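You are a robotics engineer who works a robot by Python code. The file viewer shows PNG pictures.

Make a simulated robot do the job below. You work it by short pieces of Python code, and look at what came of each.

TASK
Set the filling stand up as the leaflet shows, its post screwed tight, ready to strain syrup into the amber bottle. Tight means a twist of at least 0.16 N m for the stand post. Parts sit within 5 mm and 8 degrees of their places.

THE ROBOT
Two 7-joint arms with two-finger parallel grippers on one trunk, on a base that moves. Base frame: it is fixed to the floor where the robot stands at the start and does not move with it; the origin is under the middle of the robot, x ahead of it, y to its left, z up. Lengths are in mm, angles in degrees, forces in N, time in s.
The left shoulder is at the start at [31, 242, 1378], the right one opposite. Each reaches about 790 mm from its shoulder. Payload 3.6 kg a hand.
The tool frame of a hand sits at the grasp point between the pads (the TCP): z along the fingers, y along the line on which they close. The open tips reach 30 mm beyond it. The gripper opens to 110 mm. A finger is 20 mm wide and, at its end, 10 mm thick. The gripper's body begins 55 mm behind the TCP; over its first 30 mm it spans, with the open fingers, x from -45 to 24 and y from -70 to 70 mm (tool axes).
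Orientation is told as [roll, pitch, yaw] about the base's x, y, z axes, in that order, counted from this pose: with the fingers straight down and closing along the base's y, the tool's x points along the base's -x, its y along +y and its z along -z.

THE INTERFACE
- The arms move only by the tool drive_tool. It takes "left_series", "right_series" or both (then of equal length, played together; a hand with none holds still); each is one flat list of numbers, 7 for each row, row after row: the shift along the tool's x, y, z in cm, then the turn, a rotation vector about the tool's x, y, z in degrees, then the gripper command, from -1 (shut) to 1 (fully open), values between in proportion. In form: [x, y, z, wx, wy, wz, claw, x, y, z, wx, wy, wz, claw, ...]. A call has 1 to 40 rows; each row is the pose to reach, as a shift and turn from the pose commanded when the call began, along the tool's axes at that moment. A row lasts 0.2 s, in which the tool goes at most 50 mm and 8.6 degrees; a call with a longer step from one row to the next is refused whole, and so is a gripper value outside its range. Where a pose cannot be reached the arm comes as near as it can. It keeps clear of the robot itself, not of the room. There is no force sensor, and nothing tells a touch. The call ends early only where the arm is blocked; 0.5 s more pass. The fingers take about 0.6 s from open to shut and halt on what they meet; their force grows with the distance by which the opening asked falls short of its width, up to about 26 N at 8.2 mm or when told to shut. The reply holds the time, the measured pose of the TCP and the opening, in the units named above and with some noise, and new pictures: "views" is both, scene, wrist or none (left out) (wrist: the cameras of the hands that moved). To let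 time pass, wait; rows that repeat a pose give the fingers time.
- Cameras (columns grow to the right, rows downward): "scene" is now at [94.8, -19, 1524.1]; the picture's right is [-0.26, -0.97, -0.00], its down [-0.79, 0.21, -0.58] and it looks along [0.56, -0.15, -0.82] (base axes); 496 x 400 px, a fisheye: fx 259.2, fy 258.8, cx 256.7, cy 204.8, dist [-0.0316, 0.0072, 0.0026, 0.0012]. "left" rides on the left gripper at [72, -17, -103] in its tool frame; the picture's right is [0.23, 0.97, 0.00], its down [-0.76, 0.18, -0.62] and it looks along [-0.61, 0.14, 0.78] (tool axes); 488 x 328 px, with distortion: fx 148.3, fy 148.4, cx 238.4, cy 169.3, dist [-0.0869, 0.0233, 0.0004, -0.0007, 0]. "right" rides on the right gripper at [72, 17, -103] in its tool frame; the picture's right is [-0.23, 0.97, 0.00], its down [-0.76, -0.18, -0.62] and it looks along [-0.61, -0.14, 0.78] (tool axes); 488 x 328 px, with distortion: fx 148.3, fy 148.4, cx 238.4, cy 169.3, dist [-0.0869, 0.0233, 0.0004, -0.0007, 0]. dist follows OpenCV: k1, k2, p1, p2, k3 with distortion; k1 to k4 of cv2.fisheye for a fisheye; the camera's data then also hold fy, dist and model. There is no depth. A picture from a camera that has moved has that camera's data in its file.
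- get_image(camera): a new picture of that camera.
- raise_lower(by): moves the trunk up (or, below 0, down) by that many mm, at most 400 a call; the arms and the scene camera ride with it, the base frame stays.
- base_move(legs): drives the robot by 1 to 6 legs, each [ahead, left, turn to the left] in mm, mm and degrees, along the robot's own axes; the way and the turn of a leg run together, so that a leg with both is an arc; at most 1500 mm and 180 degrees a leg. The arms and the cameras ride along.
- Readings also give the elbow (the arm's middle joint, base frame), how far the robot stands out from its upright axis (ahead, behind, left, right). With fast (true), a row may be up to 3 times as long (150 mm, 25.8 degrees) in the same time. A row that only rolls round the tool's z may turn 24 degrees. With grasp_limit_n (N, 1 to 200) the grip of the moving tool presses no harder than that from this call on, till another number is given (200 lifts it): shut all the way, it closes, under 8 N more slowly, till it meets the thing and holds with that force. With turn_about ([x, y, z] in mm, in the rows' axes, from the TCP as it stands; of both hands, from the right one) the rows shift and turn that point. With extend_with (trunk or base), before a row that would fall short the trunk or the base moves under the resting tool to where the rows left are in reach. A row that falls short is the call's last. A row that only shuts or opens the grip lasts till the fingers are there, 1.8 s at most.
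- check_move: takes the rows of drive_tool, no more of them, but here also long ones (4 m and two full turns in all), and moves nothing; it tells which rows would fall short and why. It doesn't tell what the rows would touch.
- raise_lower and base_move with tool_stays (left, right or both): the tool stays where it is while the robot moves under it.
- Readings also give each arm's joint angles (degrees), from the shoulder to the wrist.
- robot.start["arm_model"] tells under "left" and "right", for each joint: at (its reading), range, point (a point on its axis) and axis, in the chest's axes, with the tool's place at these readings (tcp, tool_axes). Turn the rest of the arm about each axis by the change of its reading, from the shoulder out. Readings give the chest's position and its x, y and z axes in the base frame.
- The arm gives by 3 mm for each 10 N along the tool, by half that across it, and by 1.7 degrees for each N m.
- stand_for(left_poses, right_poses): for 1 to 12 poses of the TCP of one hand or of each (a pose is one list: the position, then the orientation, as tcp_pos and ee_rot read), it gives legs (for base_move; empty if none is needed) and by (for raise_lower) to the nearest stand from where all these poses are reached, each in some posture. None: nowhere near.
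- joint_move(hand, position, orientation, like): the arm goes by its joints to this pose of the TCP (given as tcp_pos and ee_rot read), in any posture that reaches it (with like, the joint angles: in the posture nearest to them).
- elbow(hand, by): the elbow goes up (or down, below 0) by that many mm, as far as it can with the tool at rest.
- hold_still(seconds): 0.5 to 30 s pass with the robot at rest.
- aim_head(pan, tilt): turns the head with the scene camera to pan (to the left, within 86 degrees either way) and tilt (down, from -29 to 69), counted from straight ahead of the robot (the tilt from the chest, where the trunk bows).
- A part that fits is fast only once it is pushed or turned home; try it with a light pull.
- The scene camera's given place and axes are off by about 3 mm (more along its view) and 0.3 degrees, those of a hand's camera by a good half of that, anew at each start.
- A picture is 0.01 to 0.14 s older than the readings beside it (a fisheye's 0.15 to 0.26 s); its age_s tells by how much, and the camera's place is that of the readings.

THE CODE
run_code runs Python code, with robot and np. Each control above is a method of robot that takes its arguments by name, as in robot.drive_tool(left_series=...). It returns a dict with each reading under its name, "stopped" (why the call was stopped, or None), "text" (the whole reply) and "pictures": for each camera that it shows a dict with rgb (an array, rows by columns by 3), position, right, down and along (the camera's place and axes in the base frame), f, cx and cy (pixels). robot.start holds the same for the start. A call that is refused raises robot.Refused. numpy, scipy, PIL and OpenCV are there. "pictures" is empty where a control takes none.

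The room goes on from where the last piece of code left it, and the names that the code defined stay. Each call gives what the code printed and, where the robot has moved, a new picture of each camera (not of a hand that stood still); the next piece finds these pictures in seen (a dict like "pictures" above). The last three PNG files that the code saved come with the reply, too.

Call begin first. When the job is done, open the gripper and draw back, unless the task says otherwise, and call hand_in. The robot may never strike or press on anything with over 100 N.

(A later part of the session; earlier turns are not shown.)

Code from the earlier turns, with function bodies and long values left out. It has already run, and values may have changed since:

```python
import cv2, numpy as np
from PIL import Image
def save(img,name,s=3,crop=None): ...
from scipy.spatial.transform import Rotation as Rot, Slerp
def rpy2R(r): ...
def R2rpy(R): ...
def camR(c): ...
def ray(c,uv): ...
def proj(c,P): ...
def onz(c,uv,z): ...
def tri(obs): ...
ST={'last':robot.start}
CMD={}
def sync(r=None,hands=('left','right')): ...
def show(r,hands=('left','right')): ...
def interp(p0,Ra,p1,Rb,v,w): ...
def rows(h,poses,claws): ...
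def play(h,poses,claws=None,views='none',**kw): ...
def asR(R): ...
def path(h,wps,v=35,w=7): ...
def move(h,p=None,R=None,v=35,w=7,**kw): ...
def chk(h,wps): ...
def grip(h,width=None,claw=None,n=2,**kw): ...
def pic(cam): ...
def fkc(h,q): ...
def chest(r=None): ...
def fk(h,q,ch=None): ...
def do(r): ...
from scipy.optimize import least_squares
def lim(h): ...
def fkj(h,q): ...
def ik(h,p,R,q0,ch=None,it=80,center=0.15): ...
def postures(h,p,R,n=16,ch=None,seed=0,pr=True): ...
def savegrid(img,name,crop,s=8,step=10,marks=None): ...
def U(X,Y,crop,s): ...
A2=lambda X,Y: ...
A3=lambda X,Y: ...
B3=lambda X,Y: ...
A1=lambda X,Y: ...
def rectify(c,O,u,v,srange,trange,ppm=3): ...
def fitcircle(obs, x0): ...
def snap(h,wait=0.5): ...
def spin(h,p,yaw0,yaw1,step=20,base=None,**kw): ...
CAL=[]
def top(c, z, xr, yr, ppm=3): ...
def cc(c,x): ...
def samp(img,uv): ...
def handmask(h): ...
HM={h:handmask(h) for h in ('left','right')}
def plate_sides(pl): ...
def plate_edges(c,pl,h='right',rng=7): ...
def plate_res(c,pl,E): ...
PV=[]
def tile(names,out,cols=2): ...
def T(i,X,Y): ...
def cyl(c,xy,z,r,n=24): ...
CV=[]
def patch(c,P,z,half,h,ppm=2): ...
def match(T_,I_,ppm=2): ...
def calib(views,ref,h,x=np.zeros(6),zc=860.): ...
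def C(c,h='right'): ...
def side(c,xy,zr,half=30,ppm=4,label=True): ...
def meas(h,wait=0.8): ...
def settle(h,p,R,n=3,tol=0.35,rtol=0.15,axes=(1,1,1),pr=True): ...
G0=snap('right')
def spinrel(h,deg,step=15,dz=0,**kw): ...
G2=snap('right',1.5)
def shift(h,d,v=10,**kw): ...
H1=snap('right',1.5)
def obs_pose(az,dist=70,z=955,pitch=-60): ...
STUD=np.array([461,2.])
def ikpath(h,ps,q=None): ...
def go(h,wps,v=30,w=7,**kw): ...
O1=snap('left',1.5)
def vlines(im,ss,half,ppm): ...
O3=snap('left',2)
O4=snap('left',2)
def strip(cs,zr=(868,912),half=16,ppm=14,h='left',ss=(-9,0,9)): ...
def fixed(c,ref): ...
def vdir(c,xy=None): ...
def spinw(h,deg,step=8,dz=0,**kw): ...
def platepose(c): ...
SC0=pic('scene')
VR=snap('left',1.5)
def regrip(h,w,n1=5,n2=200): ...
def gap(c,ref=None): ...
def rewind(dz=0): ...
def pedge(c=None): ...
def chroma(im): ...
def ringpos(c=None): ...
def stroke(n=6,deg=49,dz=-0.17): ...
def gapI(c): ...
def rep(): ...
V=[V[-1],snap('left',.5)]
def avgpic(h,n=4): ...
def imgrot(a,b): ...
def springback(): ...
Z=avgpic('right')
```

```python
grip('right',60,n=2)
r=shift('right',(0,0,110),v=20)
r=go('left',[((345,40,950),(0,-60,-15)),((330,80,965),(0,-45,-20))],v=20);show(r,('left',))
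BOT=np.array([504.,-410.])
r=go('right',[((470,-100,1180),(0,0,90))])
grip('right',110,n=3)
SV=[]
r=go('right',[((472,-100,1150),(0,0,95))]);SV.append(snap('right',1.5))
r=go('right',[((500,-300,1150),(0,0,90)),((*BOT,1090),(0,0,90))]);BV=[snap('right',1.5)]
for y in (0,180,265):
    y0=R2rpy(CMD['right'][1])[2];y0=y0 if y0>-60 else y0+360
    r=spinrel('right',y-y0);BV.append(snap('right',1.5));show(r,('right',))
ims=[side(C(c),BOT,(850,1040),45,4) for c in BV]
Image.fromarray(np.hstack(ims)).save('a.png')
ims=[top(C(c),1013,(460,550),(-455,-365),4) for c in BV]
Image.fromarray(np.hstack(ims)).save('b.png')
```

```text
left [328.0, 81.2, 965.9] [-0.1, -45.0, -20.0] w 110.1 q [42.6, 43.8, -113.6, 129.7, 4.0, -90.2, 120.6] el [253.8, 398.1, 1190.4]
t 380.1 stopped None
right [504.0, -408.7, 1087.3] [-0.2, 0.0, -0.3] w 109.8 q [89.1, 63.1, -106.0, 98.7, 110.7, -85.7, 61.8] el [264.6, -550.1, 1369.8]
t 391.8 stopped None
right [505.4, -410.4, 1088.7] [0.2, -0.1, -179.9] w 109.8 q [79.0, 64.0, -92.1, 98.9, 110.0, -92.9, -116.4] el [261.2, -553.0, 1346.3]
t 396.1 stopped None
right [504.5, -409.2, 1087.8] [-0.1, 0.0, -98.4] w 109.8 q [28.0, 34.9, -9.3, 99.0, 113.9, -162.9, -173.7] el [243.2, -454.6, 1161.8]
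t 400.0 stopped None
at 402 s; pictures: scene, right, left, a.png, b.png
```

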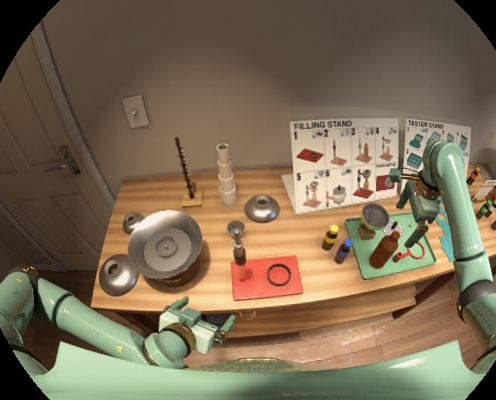

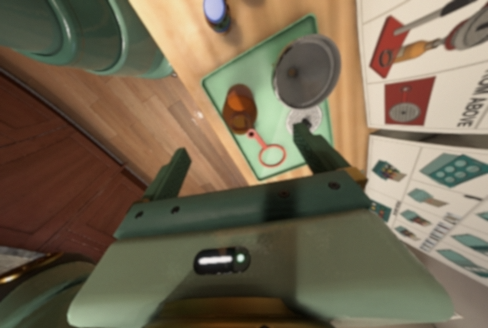

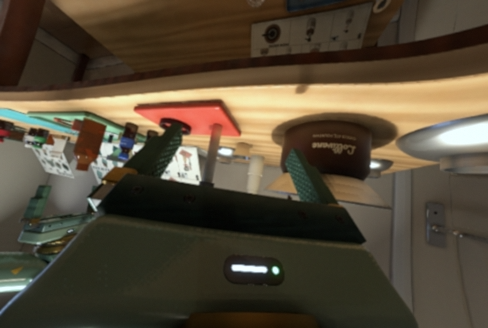

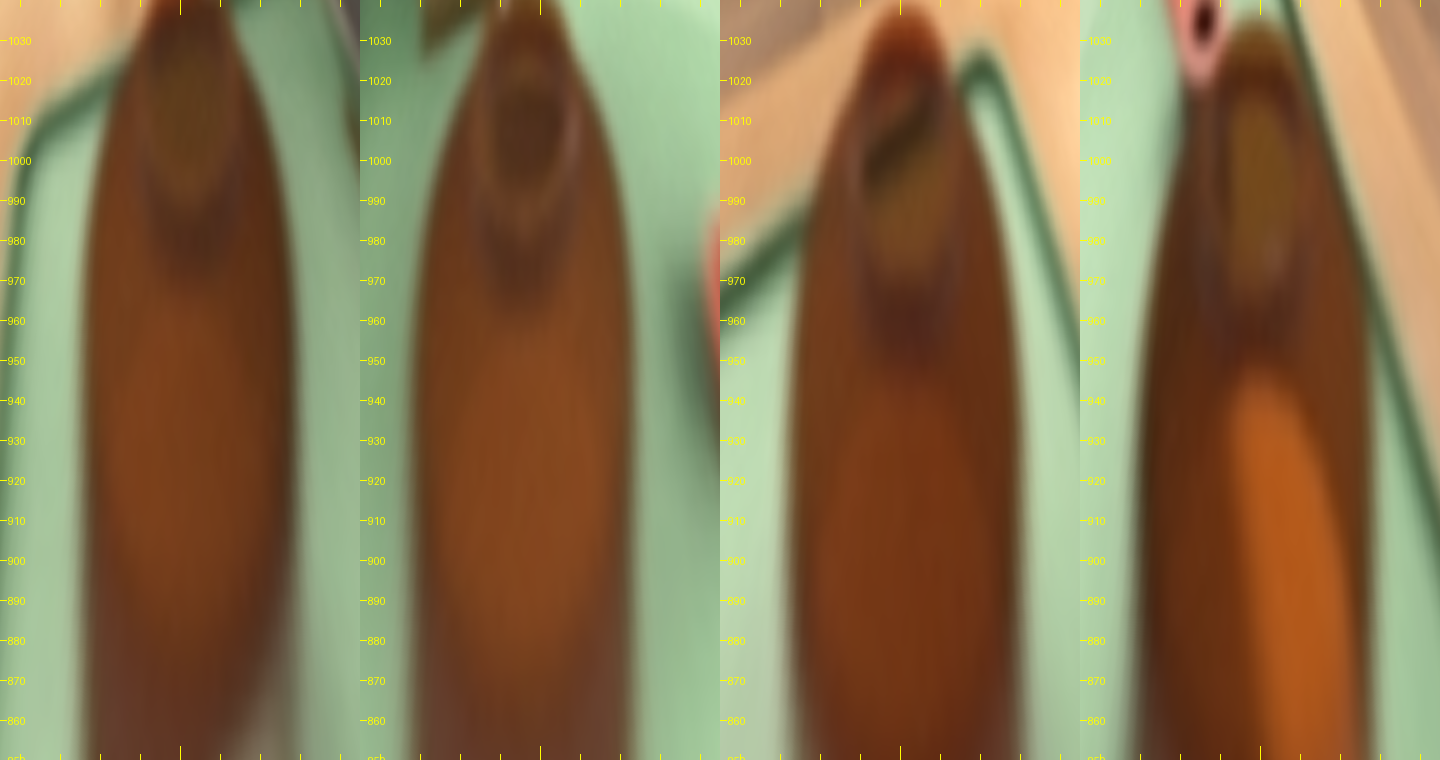

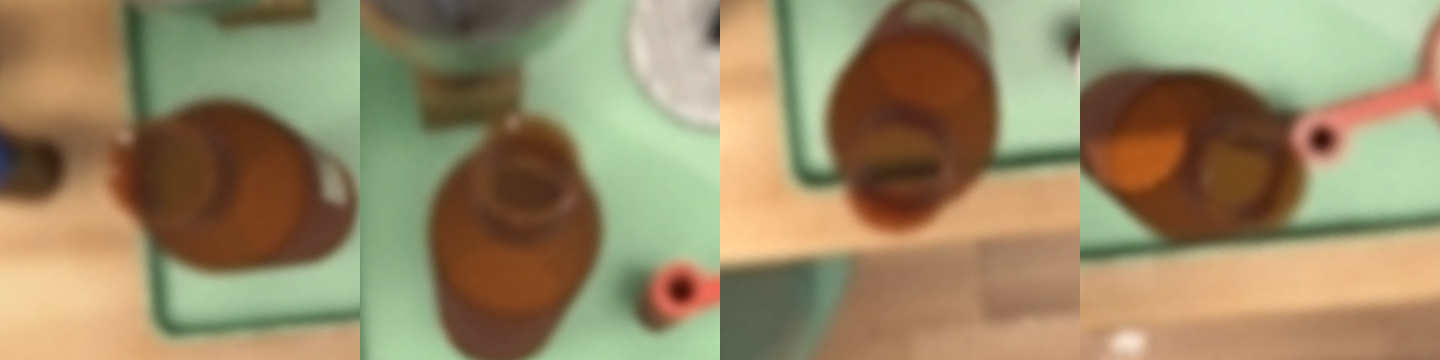

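```python
BOT=np.array([506.4,-407.3])
r=spinrel('right',-70);show(r,('right',))
r=robot.elbow(hand='right',by=150);ST['last']=r;show(r,('right',))
def unwrap(c,xy,r,zr,ppd=2,ppm=2):
    a=np.radians(np.arange(-180,180,1/ppd));z=np.arange(zr[1],zr[0],-1/ppm);A_,Z_=np.meshgrid(a,z)
    P=np.stack([xy[0]+r*np.cos(A_),xy[1]+r*np.sin(A_),Z_],-1)
    uv=proj(c,P.reshape(-1,3)).reshape(*A_.shape,2).astype(np.float32)
    im=cv2.remap(c['rgb'],uv[...,0],uv[...,1],cv2.INTER_CUBIC)
    vis=((c['position'][0]-P[...,0])*np.cos(A_)+(c['position'][1]-P[...,1])*np.sin(A_))>0
    im[~vis]=0;im[::6,::30*ppd]=255;return im
Image.fromarray(np.vstack([unwrap(C(c),BOT,26.3,(866,980),3,2) for c in (PV[2],G2,CV[6],CV[5],G0)])).save('a.png')
Image.fromarray(np.hstack([side(O1,BOT,(850,1040),45,4),side(O3,BOT,(850,1040),45,4),side(C(CV[5]),BOT,(850,1040),45,4),side(C(CV[6]),BOT,(850,1040),45,4)])).save('b.png')
```

```text
right [502.9, -408.5, 1090.1] [-0.2, 0.1, -169.0] w 109.8 q [33.8, 48.4, -26.0, 99.2, 107.9, -135.7, -114.9] el [242.0, -509.1, 1212.3]
t 402.9 stopped None
right [504.1, -408.2, 1089.0] [-0.1, -0.1, -168.6] w 109.8 q [84.6, 63.7, -100.0, 98.9, 110.3, -88.7, -129.0] el [261.4, -547.0, 1359.7]
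t 405.0 stopped None
at 405 s; pictures: scene, right, a.png, b.png
```

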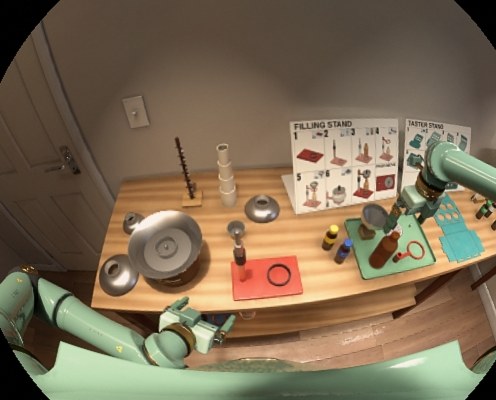

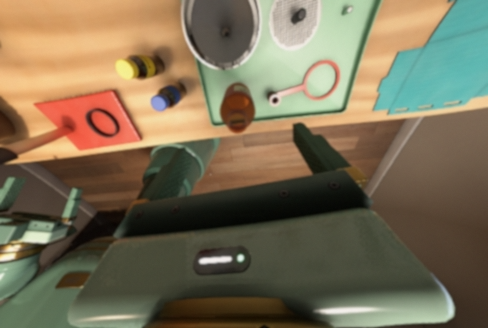

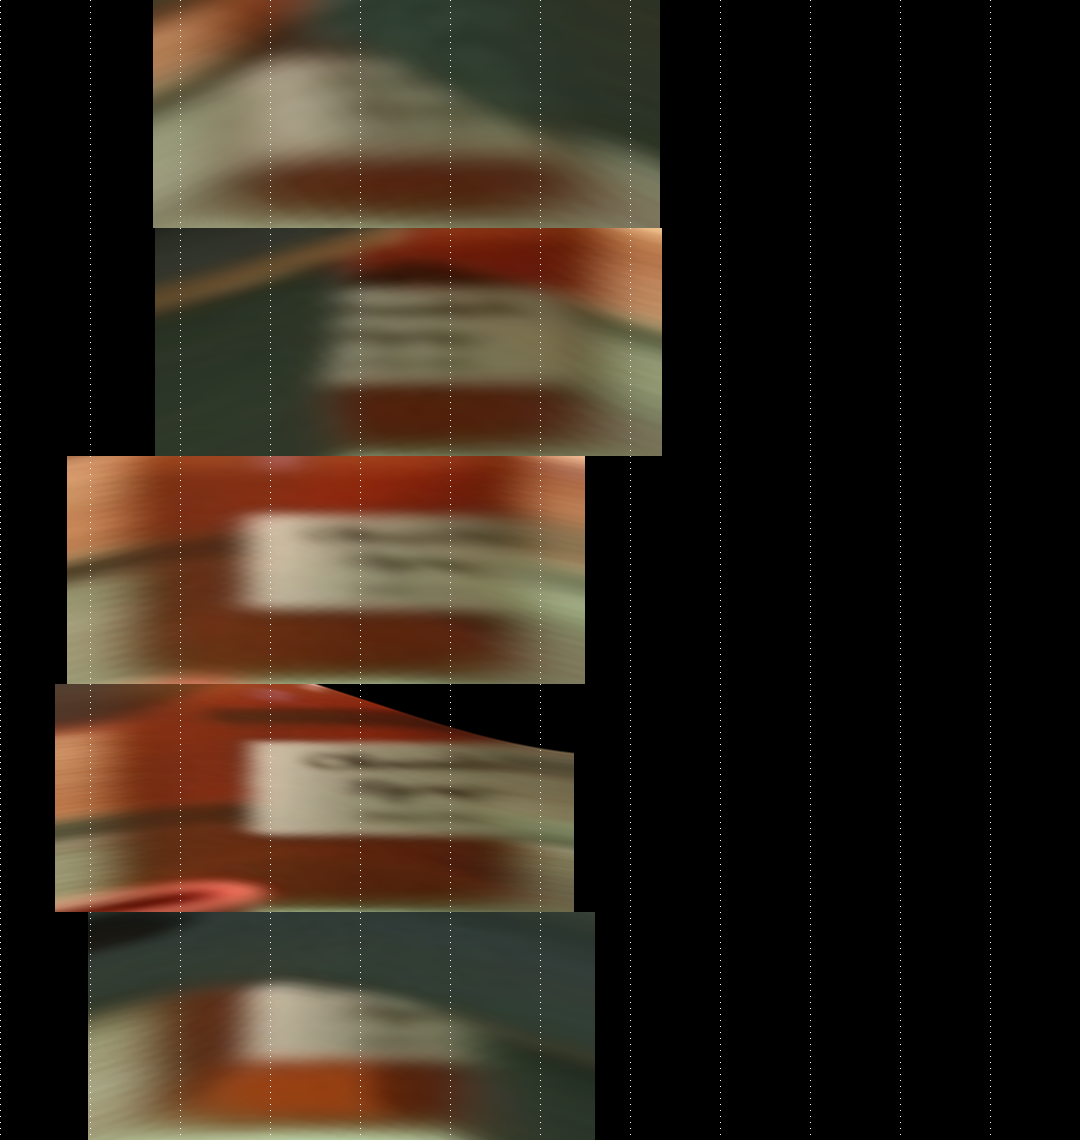

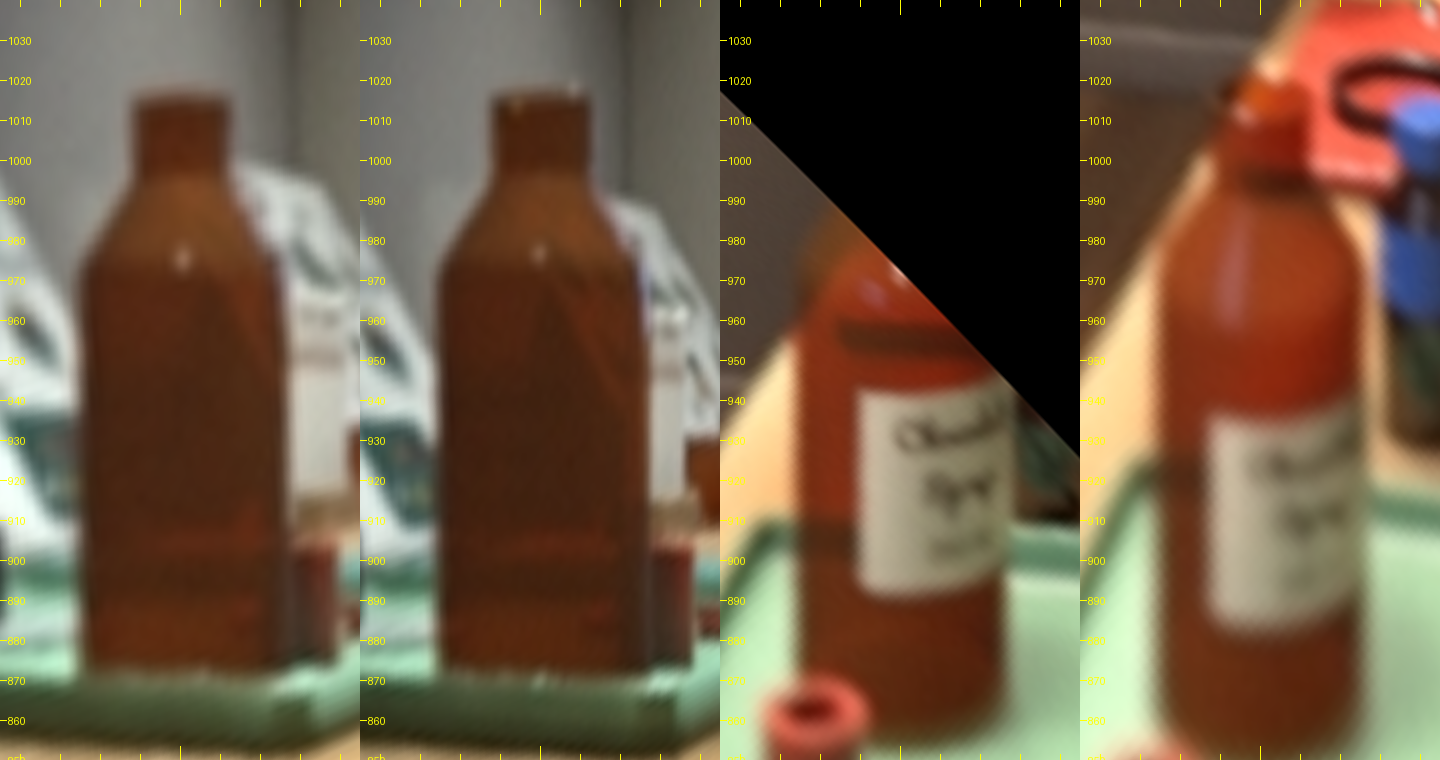

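```python
def circ_on(im,xr,yr,ppm,xy,r,col=(0,255,255)):
    for a in np.linspace(0,2*np.pi,72):
        i=int(round((xr[1]-(xy[0]+r*np.cos(a)))*ppm));j=int(round((yr[1]-(xy[1]+r*np.sin(a)))*ppm))
        if 0<=i<im.shape[0] and 0<=j<im.shape[1]: im[i,j]=col
    return im
SEAT=np.array([470.,-99.]);xr=(425,515);yr=(-144,-54)
ims=[]
for c in CAL[1:]+[SV[0],H1]:
    im=top(C(c),885,xr,yr,5)
    for rr in (28,33): circ_on(im,xr,yr,5,SEAT,rr)
    ims.append(im)
Image.fromarray(np.vstack([np.hstack(ims[:3]),np.hstack(ims[3:])])).save('a.png')
Image.fromarray(np.hstack([side(c,SEAT,(860,900),45,8) for c in (VR,O4)])).save('b.png')
```

```text
at 405 s; pictures: a.png, b.png
```

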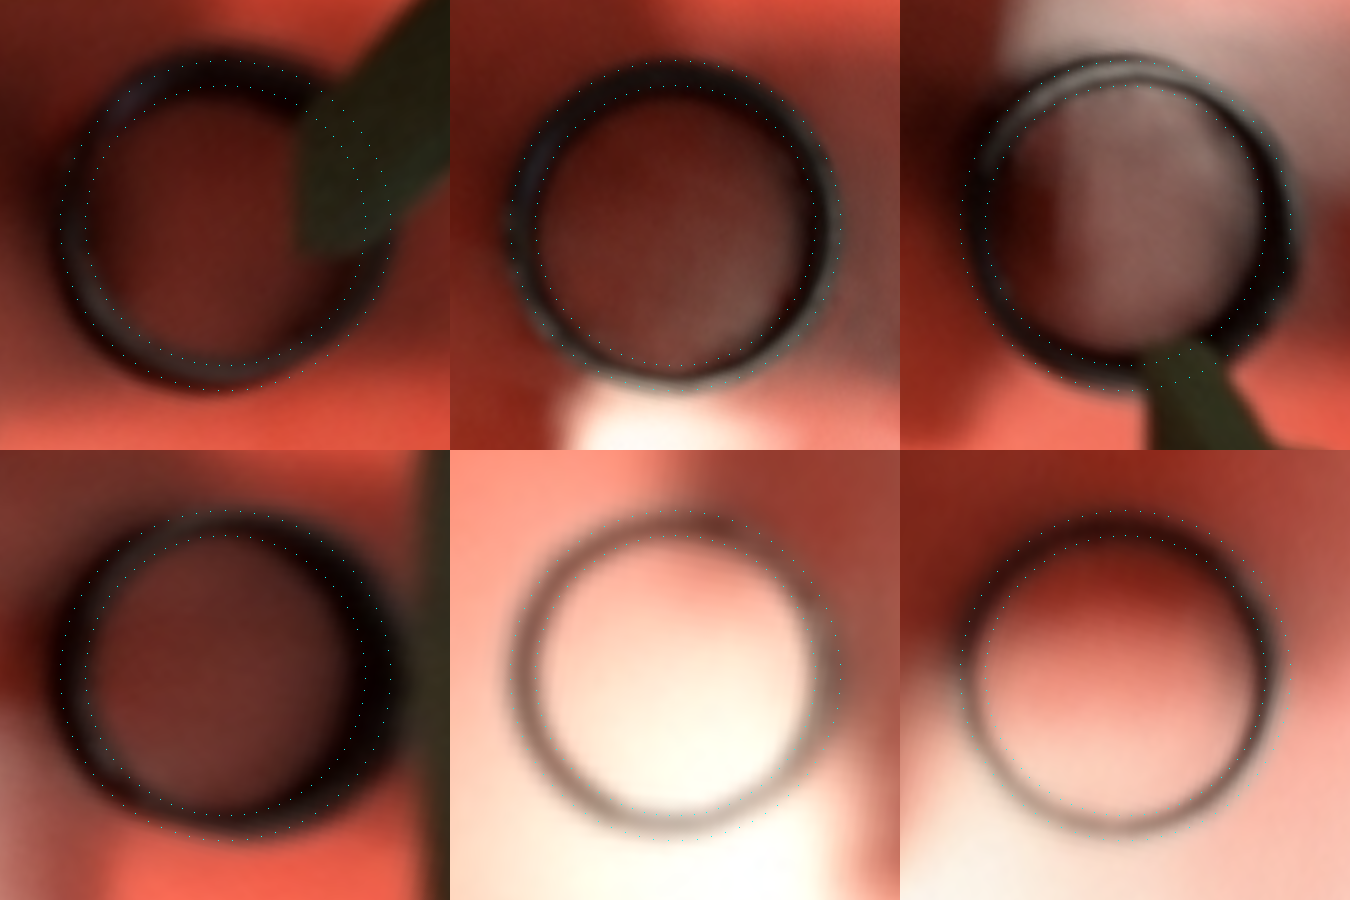

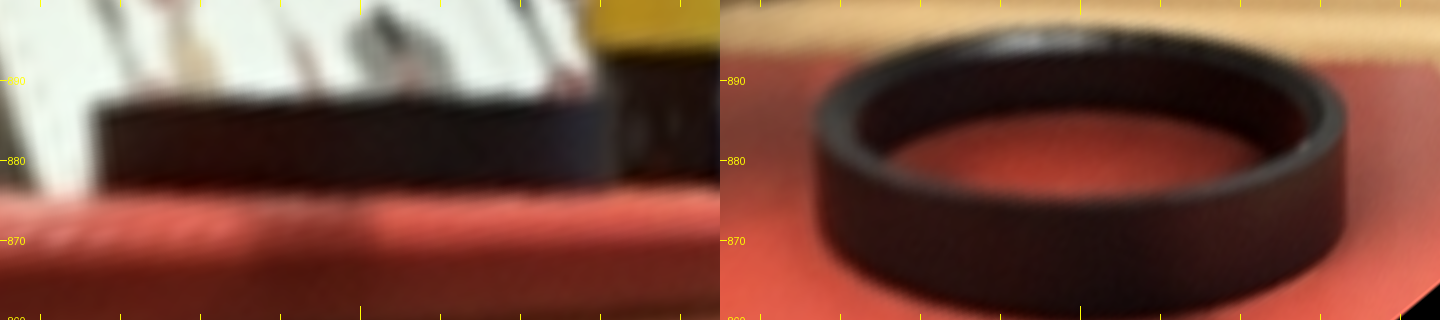

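```python
SEAT=np.array([469.7,-98.3])
def resync(h):
    # estimate of the commanded pose from the readings
    p,R=meas(h,.6);print('cmd-meas',CMD[h][0]-p,np.degrees(Rot.from_matrix(CMD[h][1]@R.T).as_rotvec()))
resync('right')
grip('right',76,n=3)
r=go('right',[((*BOT,1070),(0,0,213))],v=15);resync('right');show(r,('right',))
r=go('right',[((*BOT,980),None)],v=12);resync('right');show(r,('right',))
Gb=snap('right',1);c=C(Gb)
savegrid(c['rgb'],'a.png',(160,70,320,200),7,marks=np.vstack([cyl(c,BOT,866,26.3),cyl(c,BOT,972,26.3),cyl(c,BOT,1017,12.5)]))
```

```text
cmd-meas [-0.3 -2.1  1.1] [-0.07 -0.12  3.6 ]
cmd-meas [ 1.1 -2.2 -0.1] [ 0.07 -0.31  3.5 ]
right [505.5, -405.0, 1069.9] [-0.1, -0.2, -150.4] w 76.0 q [80.6, 62.3, -98.2, 97.1, 108.0, -87.1, -147.9] el [268.7, -546.8, 1343.8]
t 407.5 stopped None
!! stopped in row 6 (right hand): the arm was blocked; the commanded pose is now the measured one err 57.30628237811274 clock: 409.7
left_tcp_pos: [329.9, 79.3, 965.3]
left_ee_rot: [-0.1, -45.0, -19.9]
left_width: 110.1
left_joint angles: [43.3, 43.4, -114.6, 129.2, 3.9, -90.2, 121.7]
left_elbow: [253.3, 394.9, 1192.7]
right_tcp_pos: [514.0, -407.2, 1036.8]
right_ee_rot: [3.0, 0.3, -150.7]
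right_width: 76.0
right_joint angles: [76.4, 60.1, -98.0, 95.0, 100.6, -82.8, -146.9]
right_elbow: [274.3, -536.5, 1332.7]
righ
cmd-meas [ 3.4 -0.1 -2.2] [-0.49 -0.16  0.1 ]
right [514.0, -407.2, 1036.8] [3.0, 0.3, -150.7] w 76.0 q [76.4, 60.1, -98.0, 95.0, 100.6, -82.8, -146.9] el [274.3, -536.5, 1332.7]
t 409.7 stopped stopped in row 6 (right hand): the arm was blocked; the commanded pose is now the measured one
at 411 s; pictures: scene, right, a.png
```

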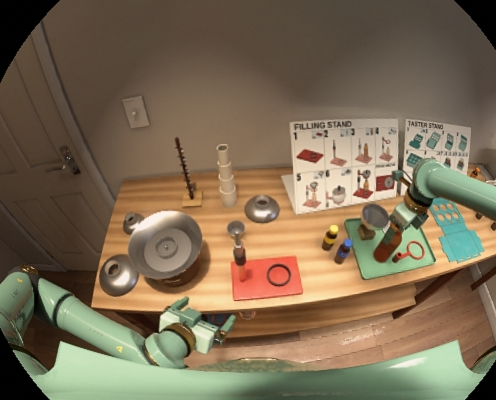

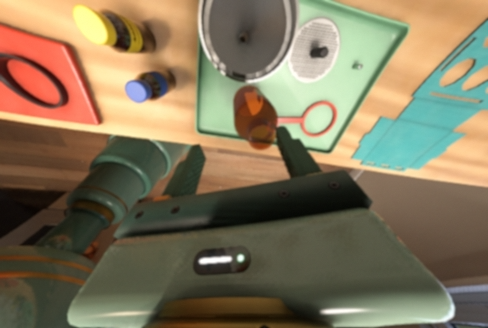

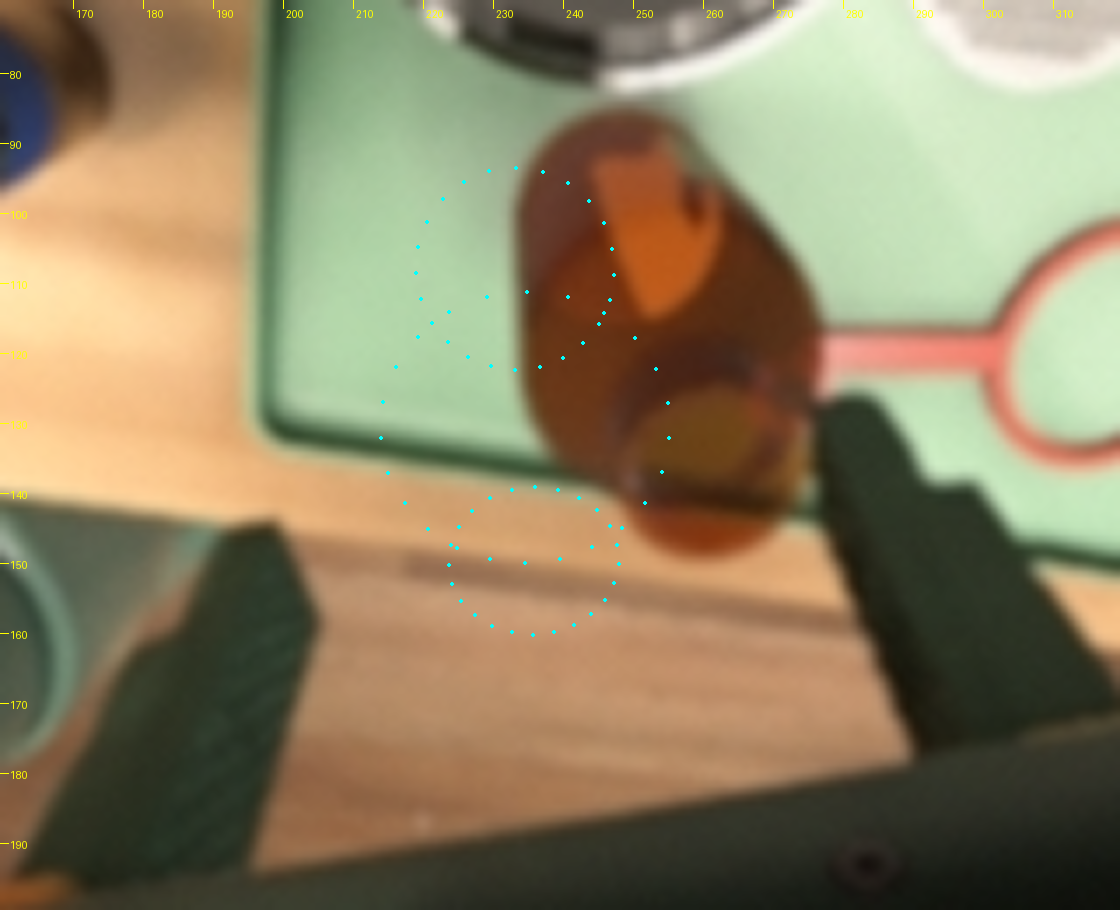

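```python
print(r['text'])
print(Gb['position'],Gb['tcp'],Gb['rot'],Gb['age_s'])
Gc=snap('right',.5);print(Gc['position'],Gc['tcp'],Gc['rot'])
xr=(420,700);yr=(-660,-240)
Image.fromarray(np.vstack([top(C(c),867,xr,yr,2.2) for c in (BV[2],Gc)])).save('a.png')
s5=pic('scene');print(s5['position'],SC0['position'])
Image.fromarray(np.hstack([cv2.resize(c['rgb'][190:300,310:450],None,fx=5,fy=5,interpolation=cv2.INTER_CUBIC) for c in (SC0,s5)])).save('b.png')
l5=pic('left');save(l5['rgb'],'c.png',7,(0,90,200,260))
```

```text
clock: 409.7
left_tcp_pos: [329.9, 79.3, 965.3]
left_ee_rot: [-0.1, -45.0, -19.9]
left_width: 110.1
left_joint angles: [43.3, 43.4, -114.6, 129.2, 3.9, -90.2, 121.7]
left_elbow: [253.3, 394.9, 1192.7]
right_tcp_pos: [514.0, -407.2, 1036.8]
right_ee_rot: [3.0, 0.3, -150.7]
right_width: 76.0
right_joint angles: [76.4, 60.1, -98.0, 95.0, 100.6, -82.8, -146.9]
right_elbow: [274.3, -536.5, 1332.7]
right joints allow a turn about the tool's z of: [320.0, -20.0]
trunk travel left (down, up): [-499.0, 264.0]
robot x, y, heading: [72.0, -40.8, 0.3]
stands out: [535.0, 325.0, 508.0, 567.0]
chest position: [82.6, -41.7, 1383.6]
chest axes: [[0.9996, 0.0026, -0.0297], [-0.0026, 1.0, 0.0008], [0.0297, -0.0007, 0.9996]]
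head pan, tilt: [-0.1, 50.0]
stopped in row 6 (right hand): the arm was blocked; the commanded pose is now the measured one
[ 579.3 -382.4 1144.4] [ 511.  -407.4 1038.7] [   2.5    0.4 -150.8] 0.017
[ 579.3 -382.4 1144.3] [ 511.  -407.4 1038.7] [   2.5    0.4 -150.8]
[ 171.   -41.2 1536.6] [ 172.1  -41.1 1529.8]
at 412 s; pictures: scene, a.png, b.png, c.png
```

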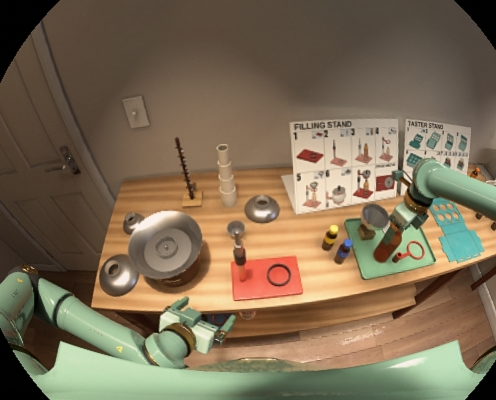

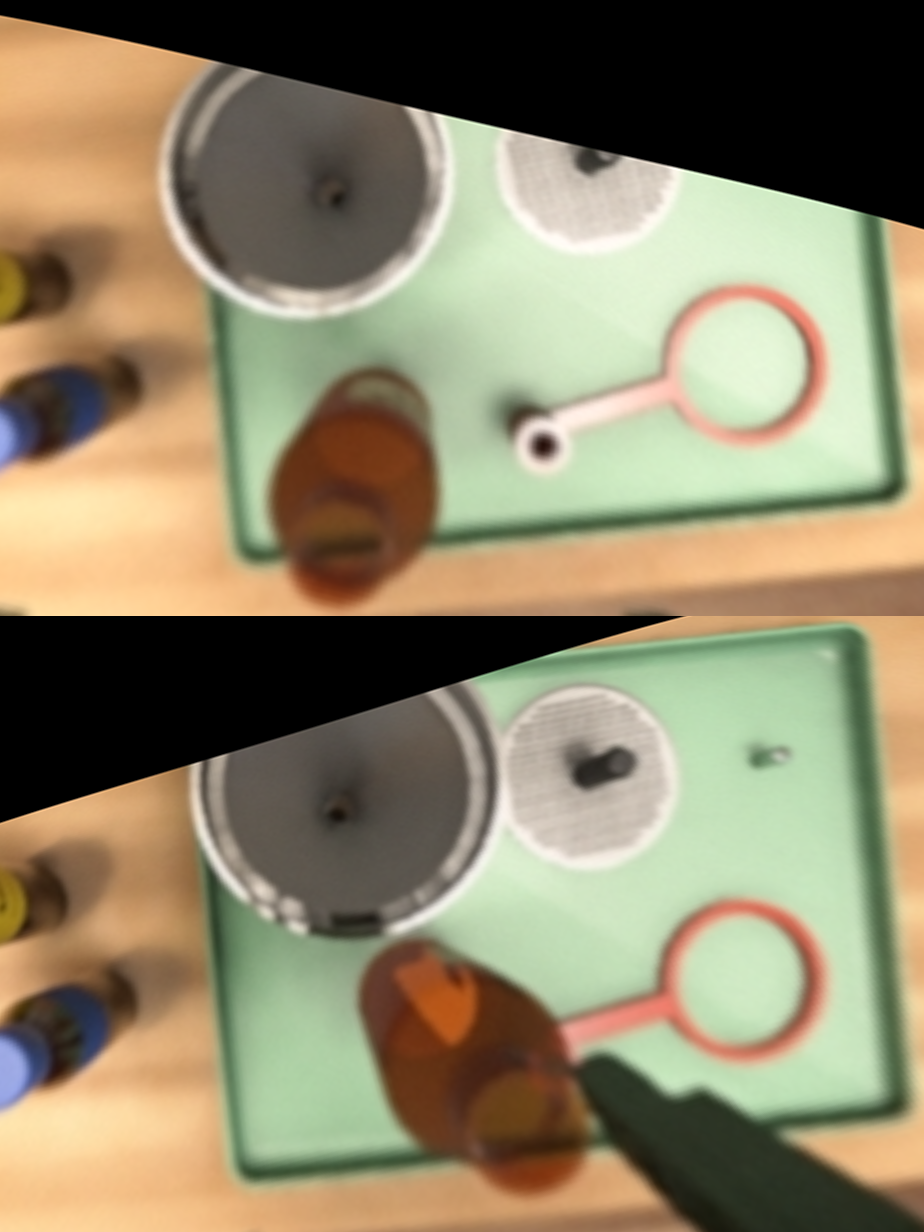

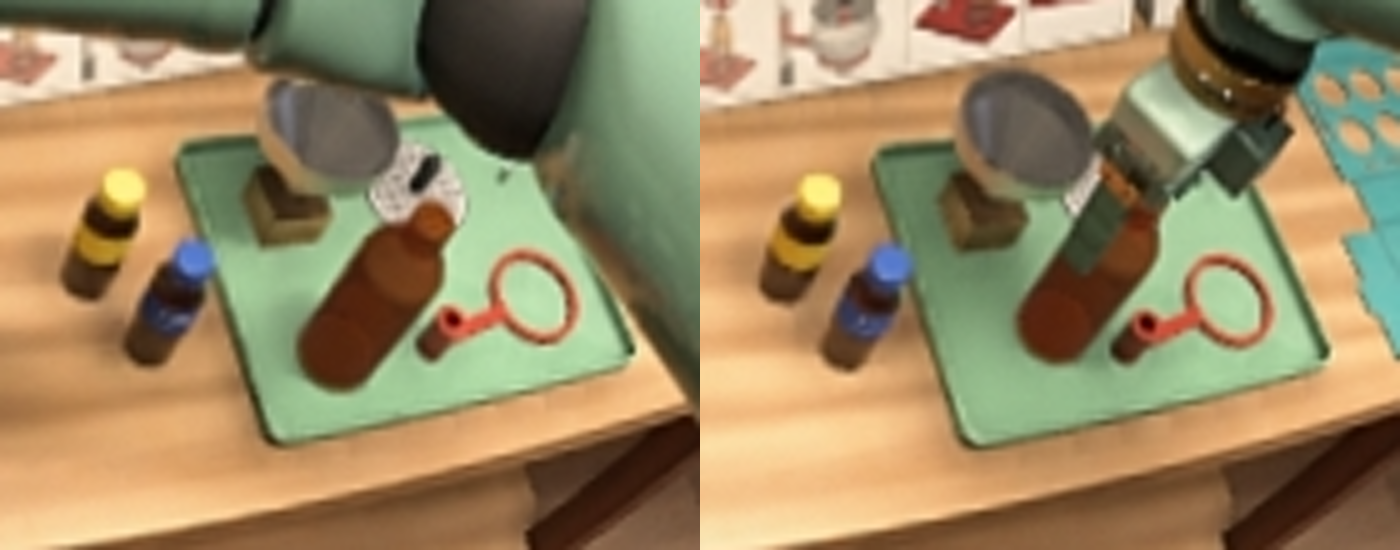

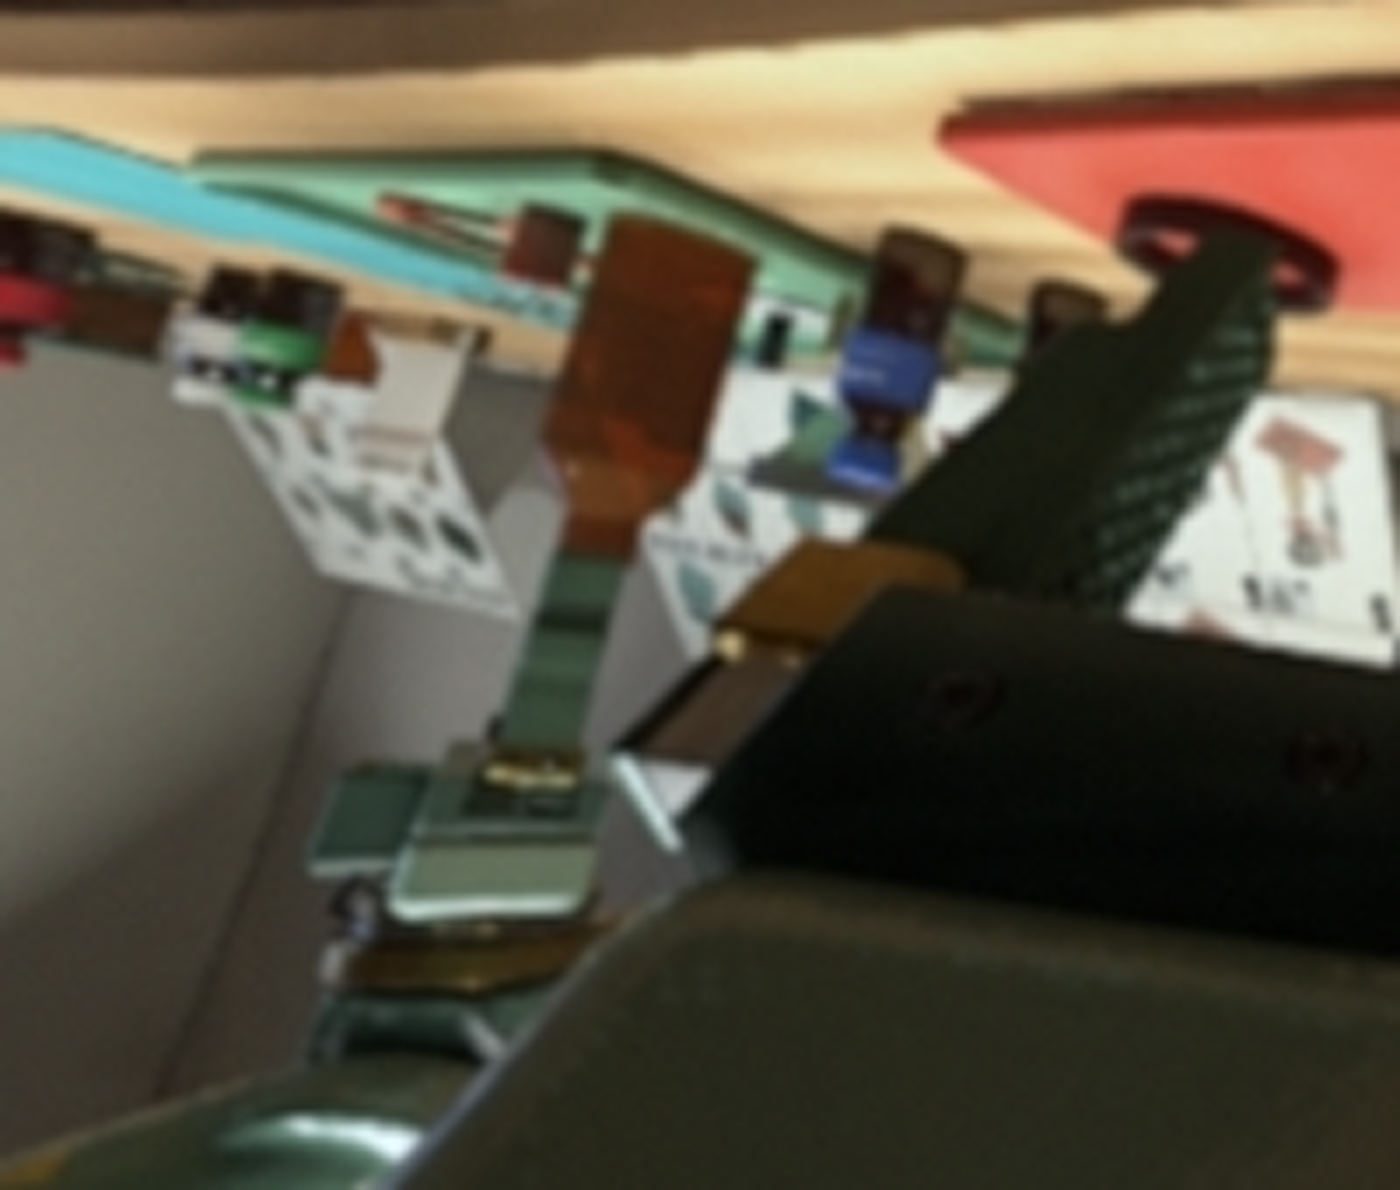

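```python
B2=np.array([532.,-425.])
Image.fromarray(np.hstack([side(l5,B2,(850,1070),60,4),side(s5,B2,(850,1070),60,4)])).save('a.png')
grip('right',100,n=4)
r=shift('right',(0,0,50),v=8);show(r,('right',))
p,R=CMD['right']
r=go('right',[((*B2,1090),(0,0,200))],v=12,w=3);resync('right');show(r,('right',))
BV=[snap('right',1.5)]
for d in (-90,-90):
    r=spinrel('right',d);BV.append(snap('right',1.5));show(r,('right',))
ims=[side(C(c),B2,(850,1040),45,4) for c in BV]
Image.fromarray(np.hstack(ims)).save('b.png')
```

```text
right [512.4, -406.5, 1089.4] [2.5, 0.5, -150.8] w 99.7 q [81.8, 62.8, -96.2, 98.8, 107.2, -90.6, -144.5] el [266.2, -549.6, 1351.1]
t 415.0 stopped None
cmd-meas [ 1.9  0.1 -1.5] [-0.26  0.12  0.1 ]
right [530.1, -425.4, 1091.4] [-0.3, 0.2, -160.2] w 99.7 q [81.9, 61.2, -95.3, 90.5, 112.4, -90.9, -142.7] el [272.5, -543.7, 1353.1]
t 416.2 stopped None
right [530.3, -424.2, 1090.2] [-0.1, -0.4, 109.5] w 99.7 q [88.9, 60.7, -105.2, 90.7, 113.6, -85.8, -54.2] el [277.8, -539.7, 1371.2]
t 420.0 stopped None
right [530.7, -424.6, 1090.0] [0.4, 0.0, 19.6] w 99.7 q [92.8, 59.5, -111.7, 90.0, 114.6, -82.0, 34.0] el [281.8, -535.6, 1384.2]
t 423.0 stopped None
at 425 s; pictures: scene, right, a.png, b.png
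```

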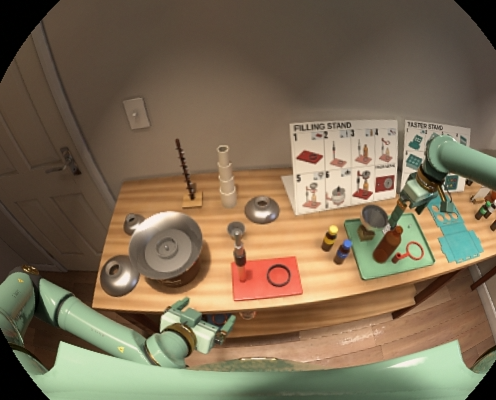

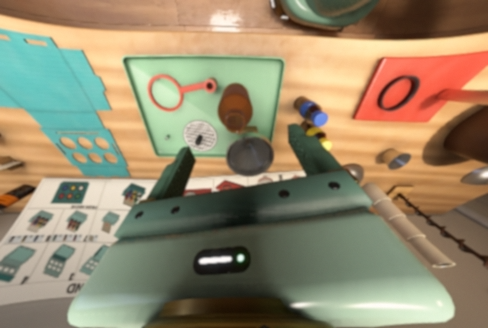

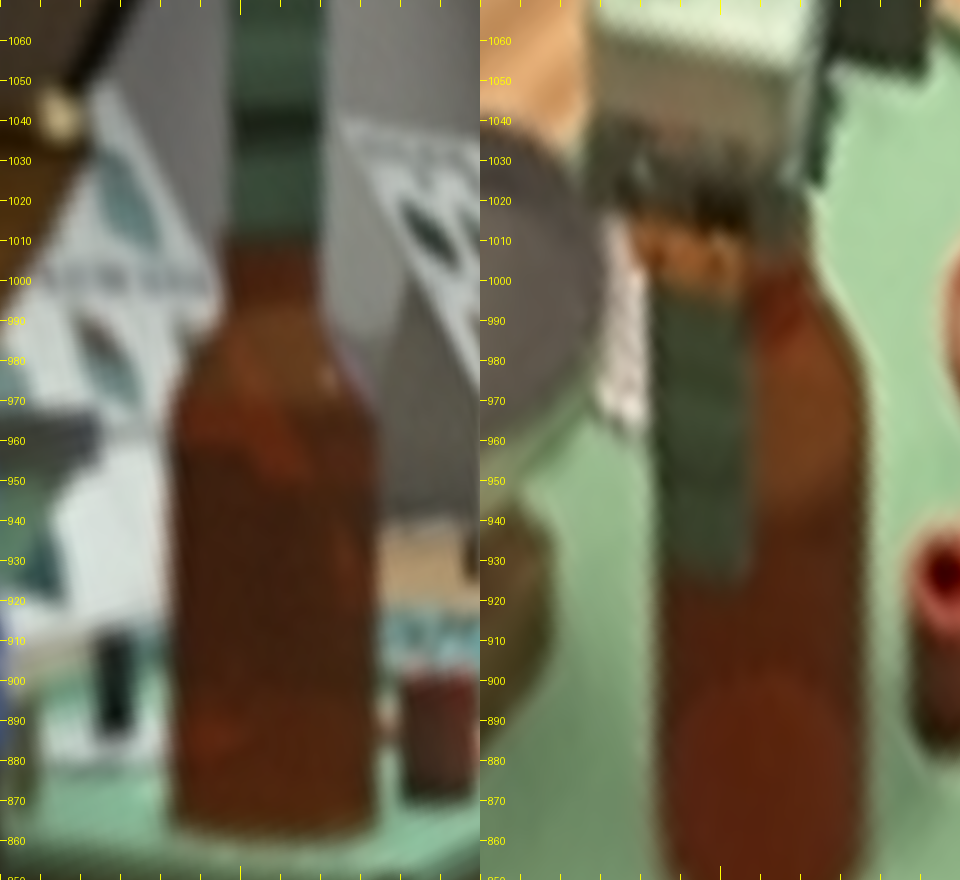

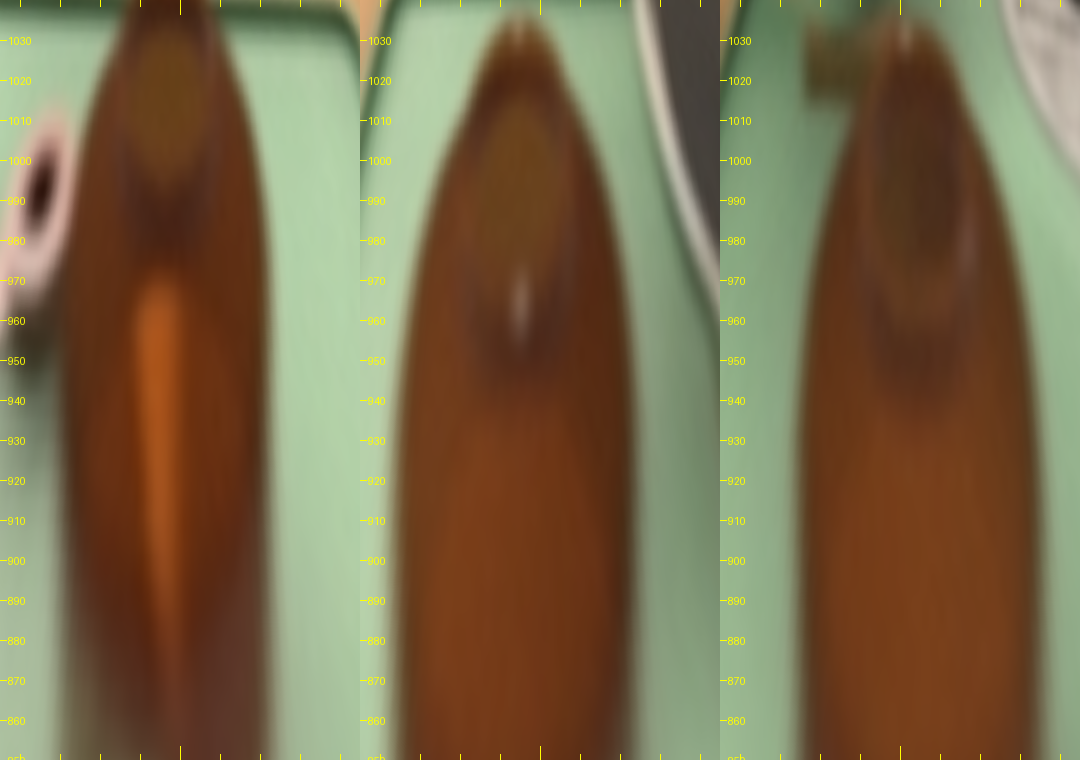

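```python
def hint(obs):
    # obs: (cam, xy of plane, left offset, right offset) -> centre and radii
    A=[];b=[];rs=[]
    for c,xy,s0,s1 in obs:
        o=c['position'][:2];u=vdir(c,xy);d0=xy+u*s0-o;d1=xy+u*s1-o;d0/=np.linalg.norm(d0);d1/=np.linalg.norm(d1)
        d=d0+d1;d/=np.linalg.norm(d);n=np.array([d[1],-d[0]]);A.append(n);b.append(n@o);rs.append((o,np.linalg.norm(d1-d0)/2))
    P,*_=np.linalg.lstsq(np.array(A),np.array(b),rcond=None)
    return P,np.array(A)@P-b,[np.linalg.norm(P-o)*s for o,s in rs]
res_=hint([(C(c),B2,a/4-45,b/4-45) for c,(a,b) in zip(BV,[(62,271),(35,277),(79,324)])]);print(res_)
BOT=res_[0]
r=spinrel('right',190)
r=go('right',[((BOT[0]+1,BOT[1],1065),(0,0,212))],v=10);resync('right');show(r,('right',))
Gb=snap('right',1);c=C(Gb)
savegrid(c['rgb'],'a.png',(160,60,320,190),7,marks=np.vstack([cyl(c,BOT,866,26.3),cyl(c,BOT,972,26.3),cyl(c,BOT,1017,12.5)]))
```

```text
(array([ 527.39, -429.4 ]), array([-0.6 , -0.05, -0.6 ]), [np.float64(26.317490756994832), np.float64(26.563869563387488), np.float64(26.478675583843987)])
cmd-meas [ 2.19  0.   -1.6 ] [-0.02  0.22  0.  ]
right [526.6, -429.8, 1067.1] [0.1, 0.2, -148.0] w 99.7 q [76.9, 60.9, -93.3, 89.3, 108.5, -87.6, -156.6] el [271.0, -542.2, 1342.0]
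t 428.6 stopped None
at 430 s; pictures: scene, right, a.png
```

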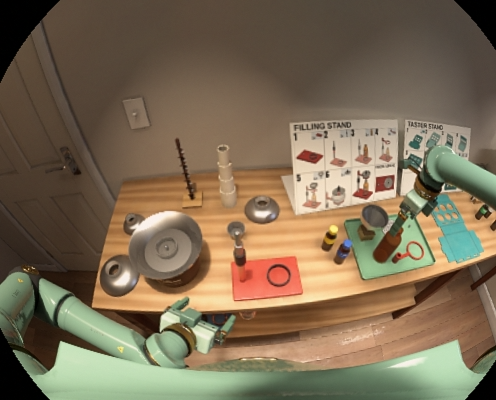

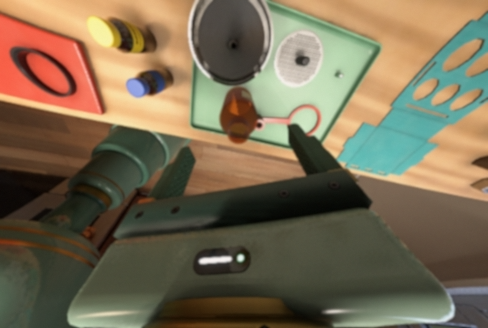

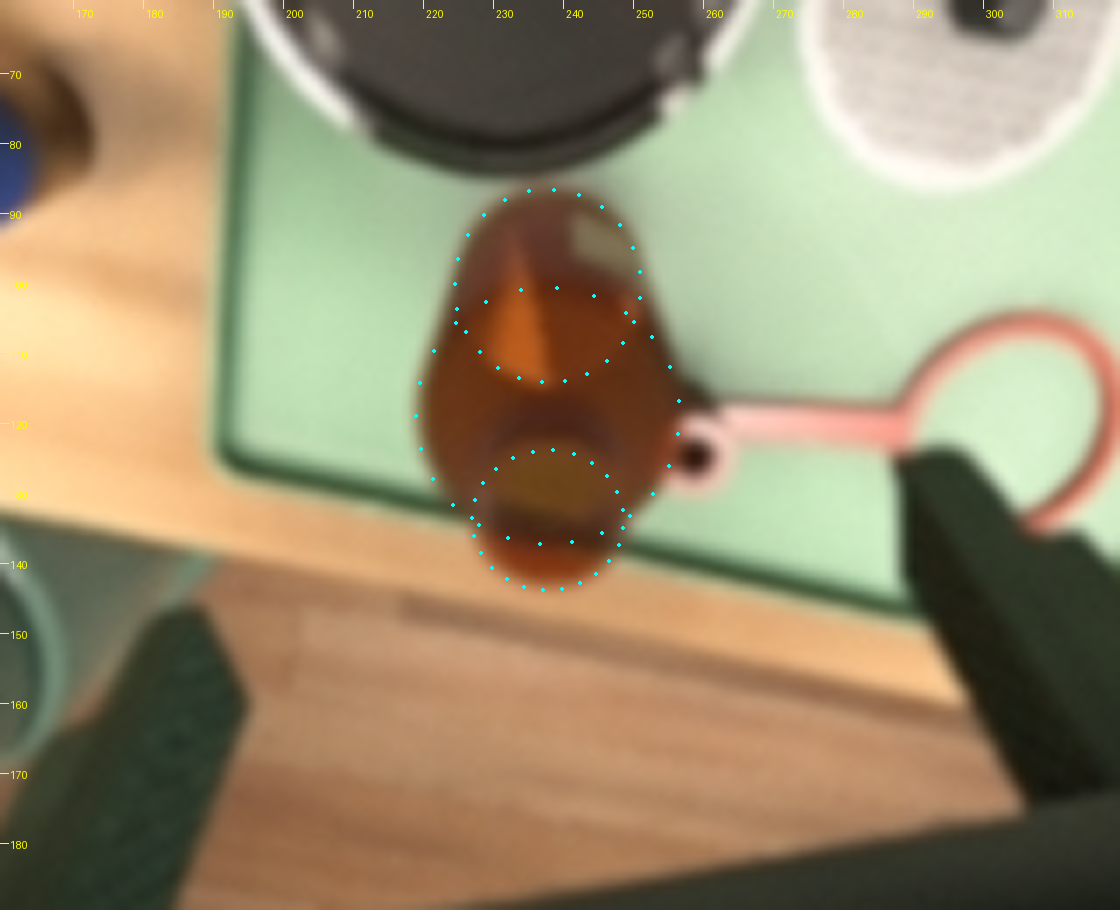

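```python
def creep(h,d,step=10,v=3.4,tol=3.5,pr=True):
    d=np.array(d,float);n=int(np.ceil(np.linalg.norm(d)/step));u=d/np.linalg.norm(d)
    p0,_=meas(h,.5);off=CMD[h][0]-p0
    for i in range(n):
        r=shift(h,d/n,v=v);pm=np.array(r[h+'_tcp_pos']);lag=(CMD[h][0]-off-pm)@u
        if r['stopped'] or lag>tol:
            pm,_=meas(h,.5);lag=(CMD[h][0]-off-pm)@u
            if r['stopped'] or lag>tol: print('creep halted',i,'lag',lag,pm);return False
    if pr: print('creep ok',pm,r[h+'_ee_rot'],'lag',round(lag,1))
    return True
grip('right',84,n=2)
r=shift('right',(0.6,0.3,0))
ok=creep('right',(0,0,-87))
Gb=snap('right',1);c=C(Gb);print(Gb['tcp'],Gb['rot'])
savegrid(c['rgb'],'a.png',(160,70,320,200),7,marks=np.vstack([cyl(c,BOT,866,26.3),cyl(c,BOT,972,26.3),cyl(c,BOT,1017,12.5)]))
```

```text
creep ok [ 526.  -428.   979.6] [0.1, 0.2, -148.0] lag -1.5
[ 526.1 -428.1  979.2] [   0.1    0.2 -148. ]
at 441 s; pictures: scene, right, a.png
```

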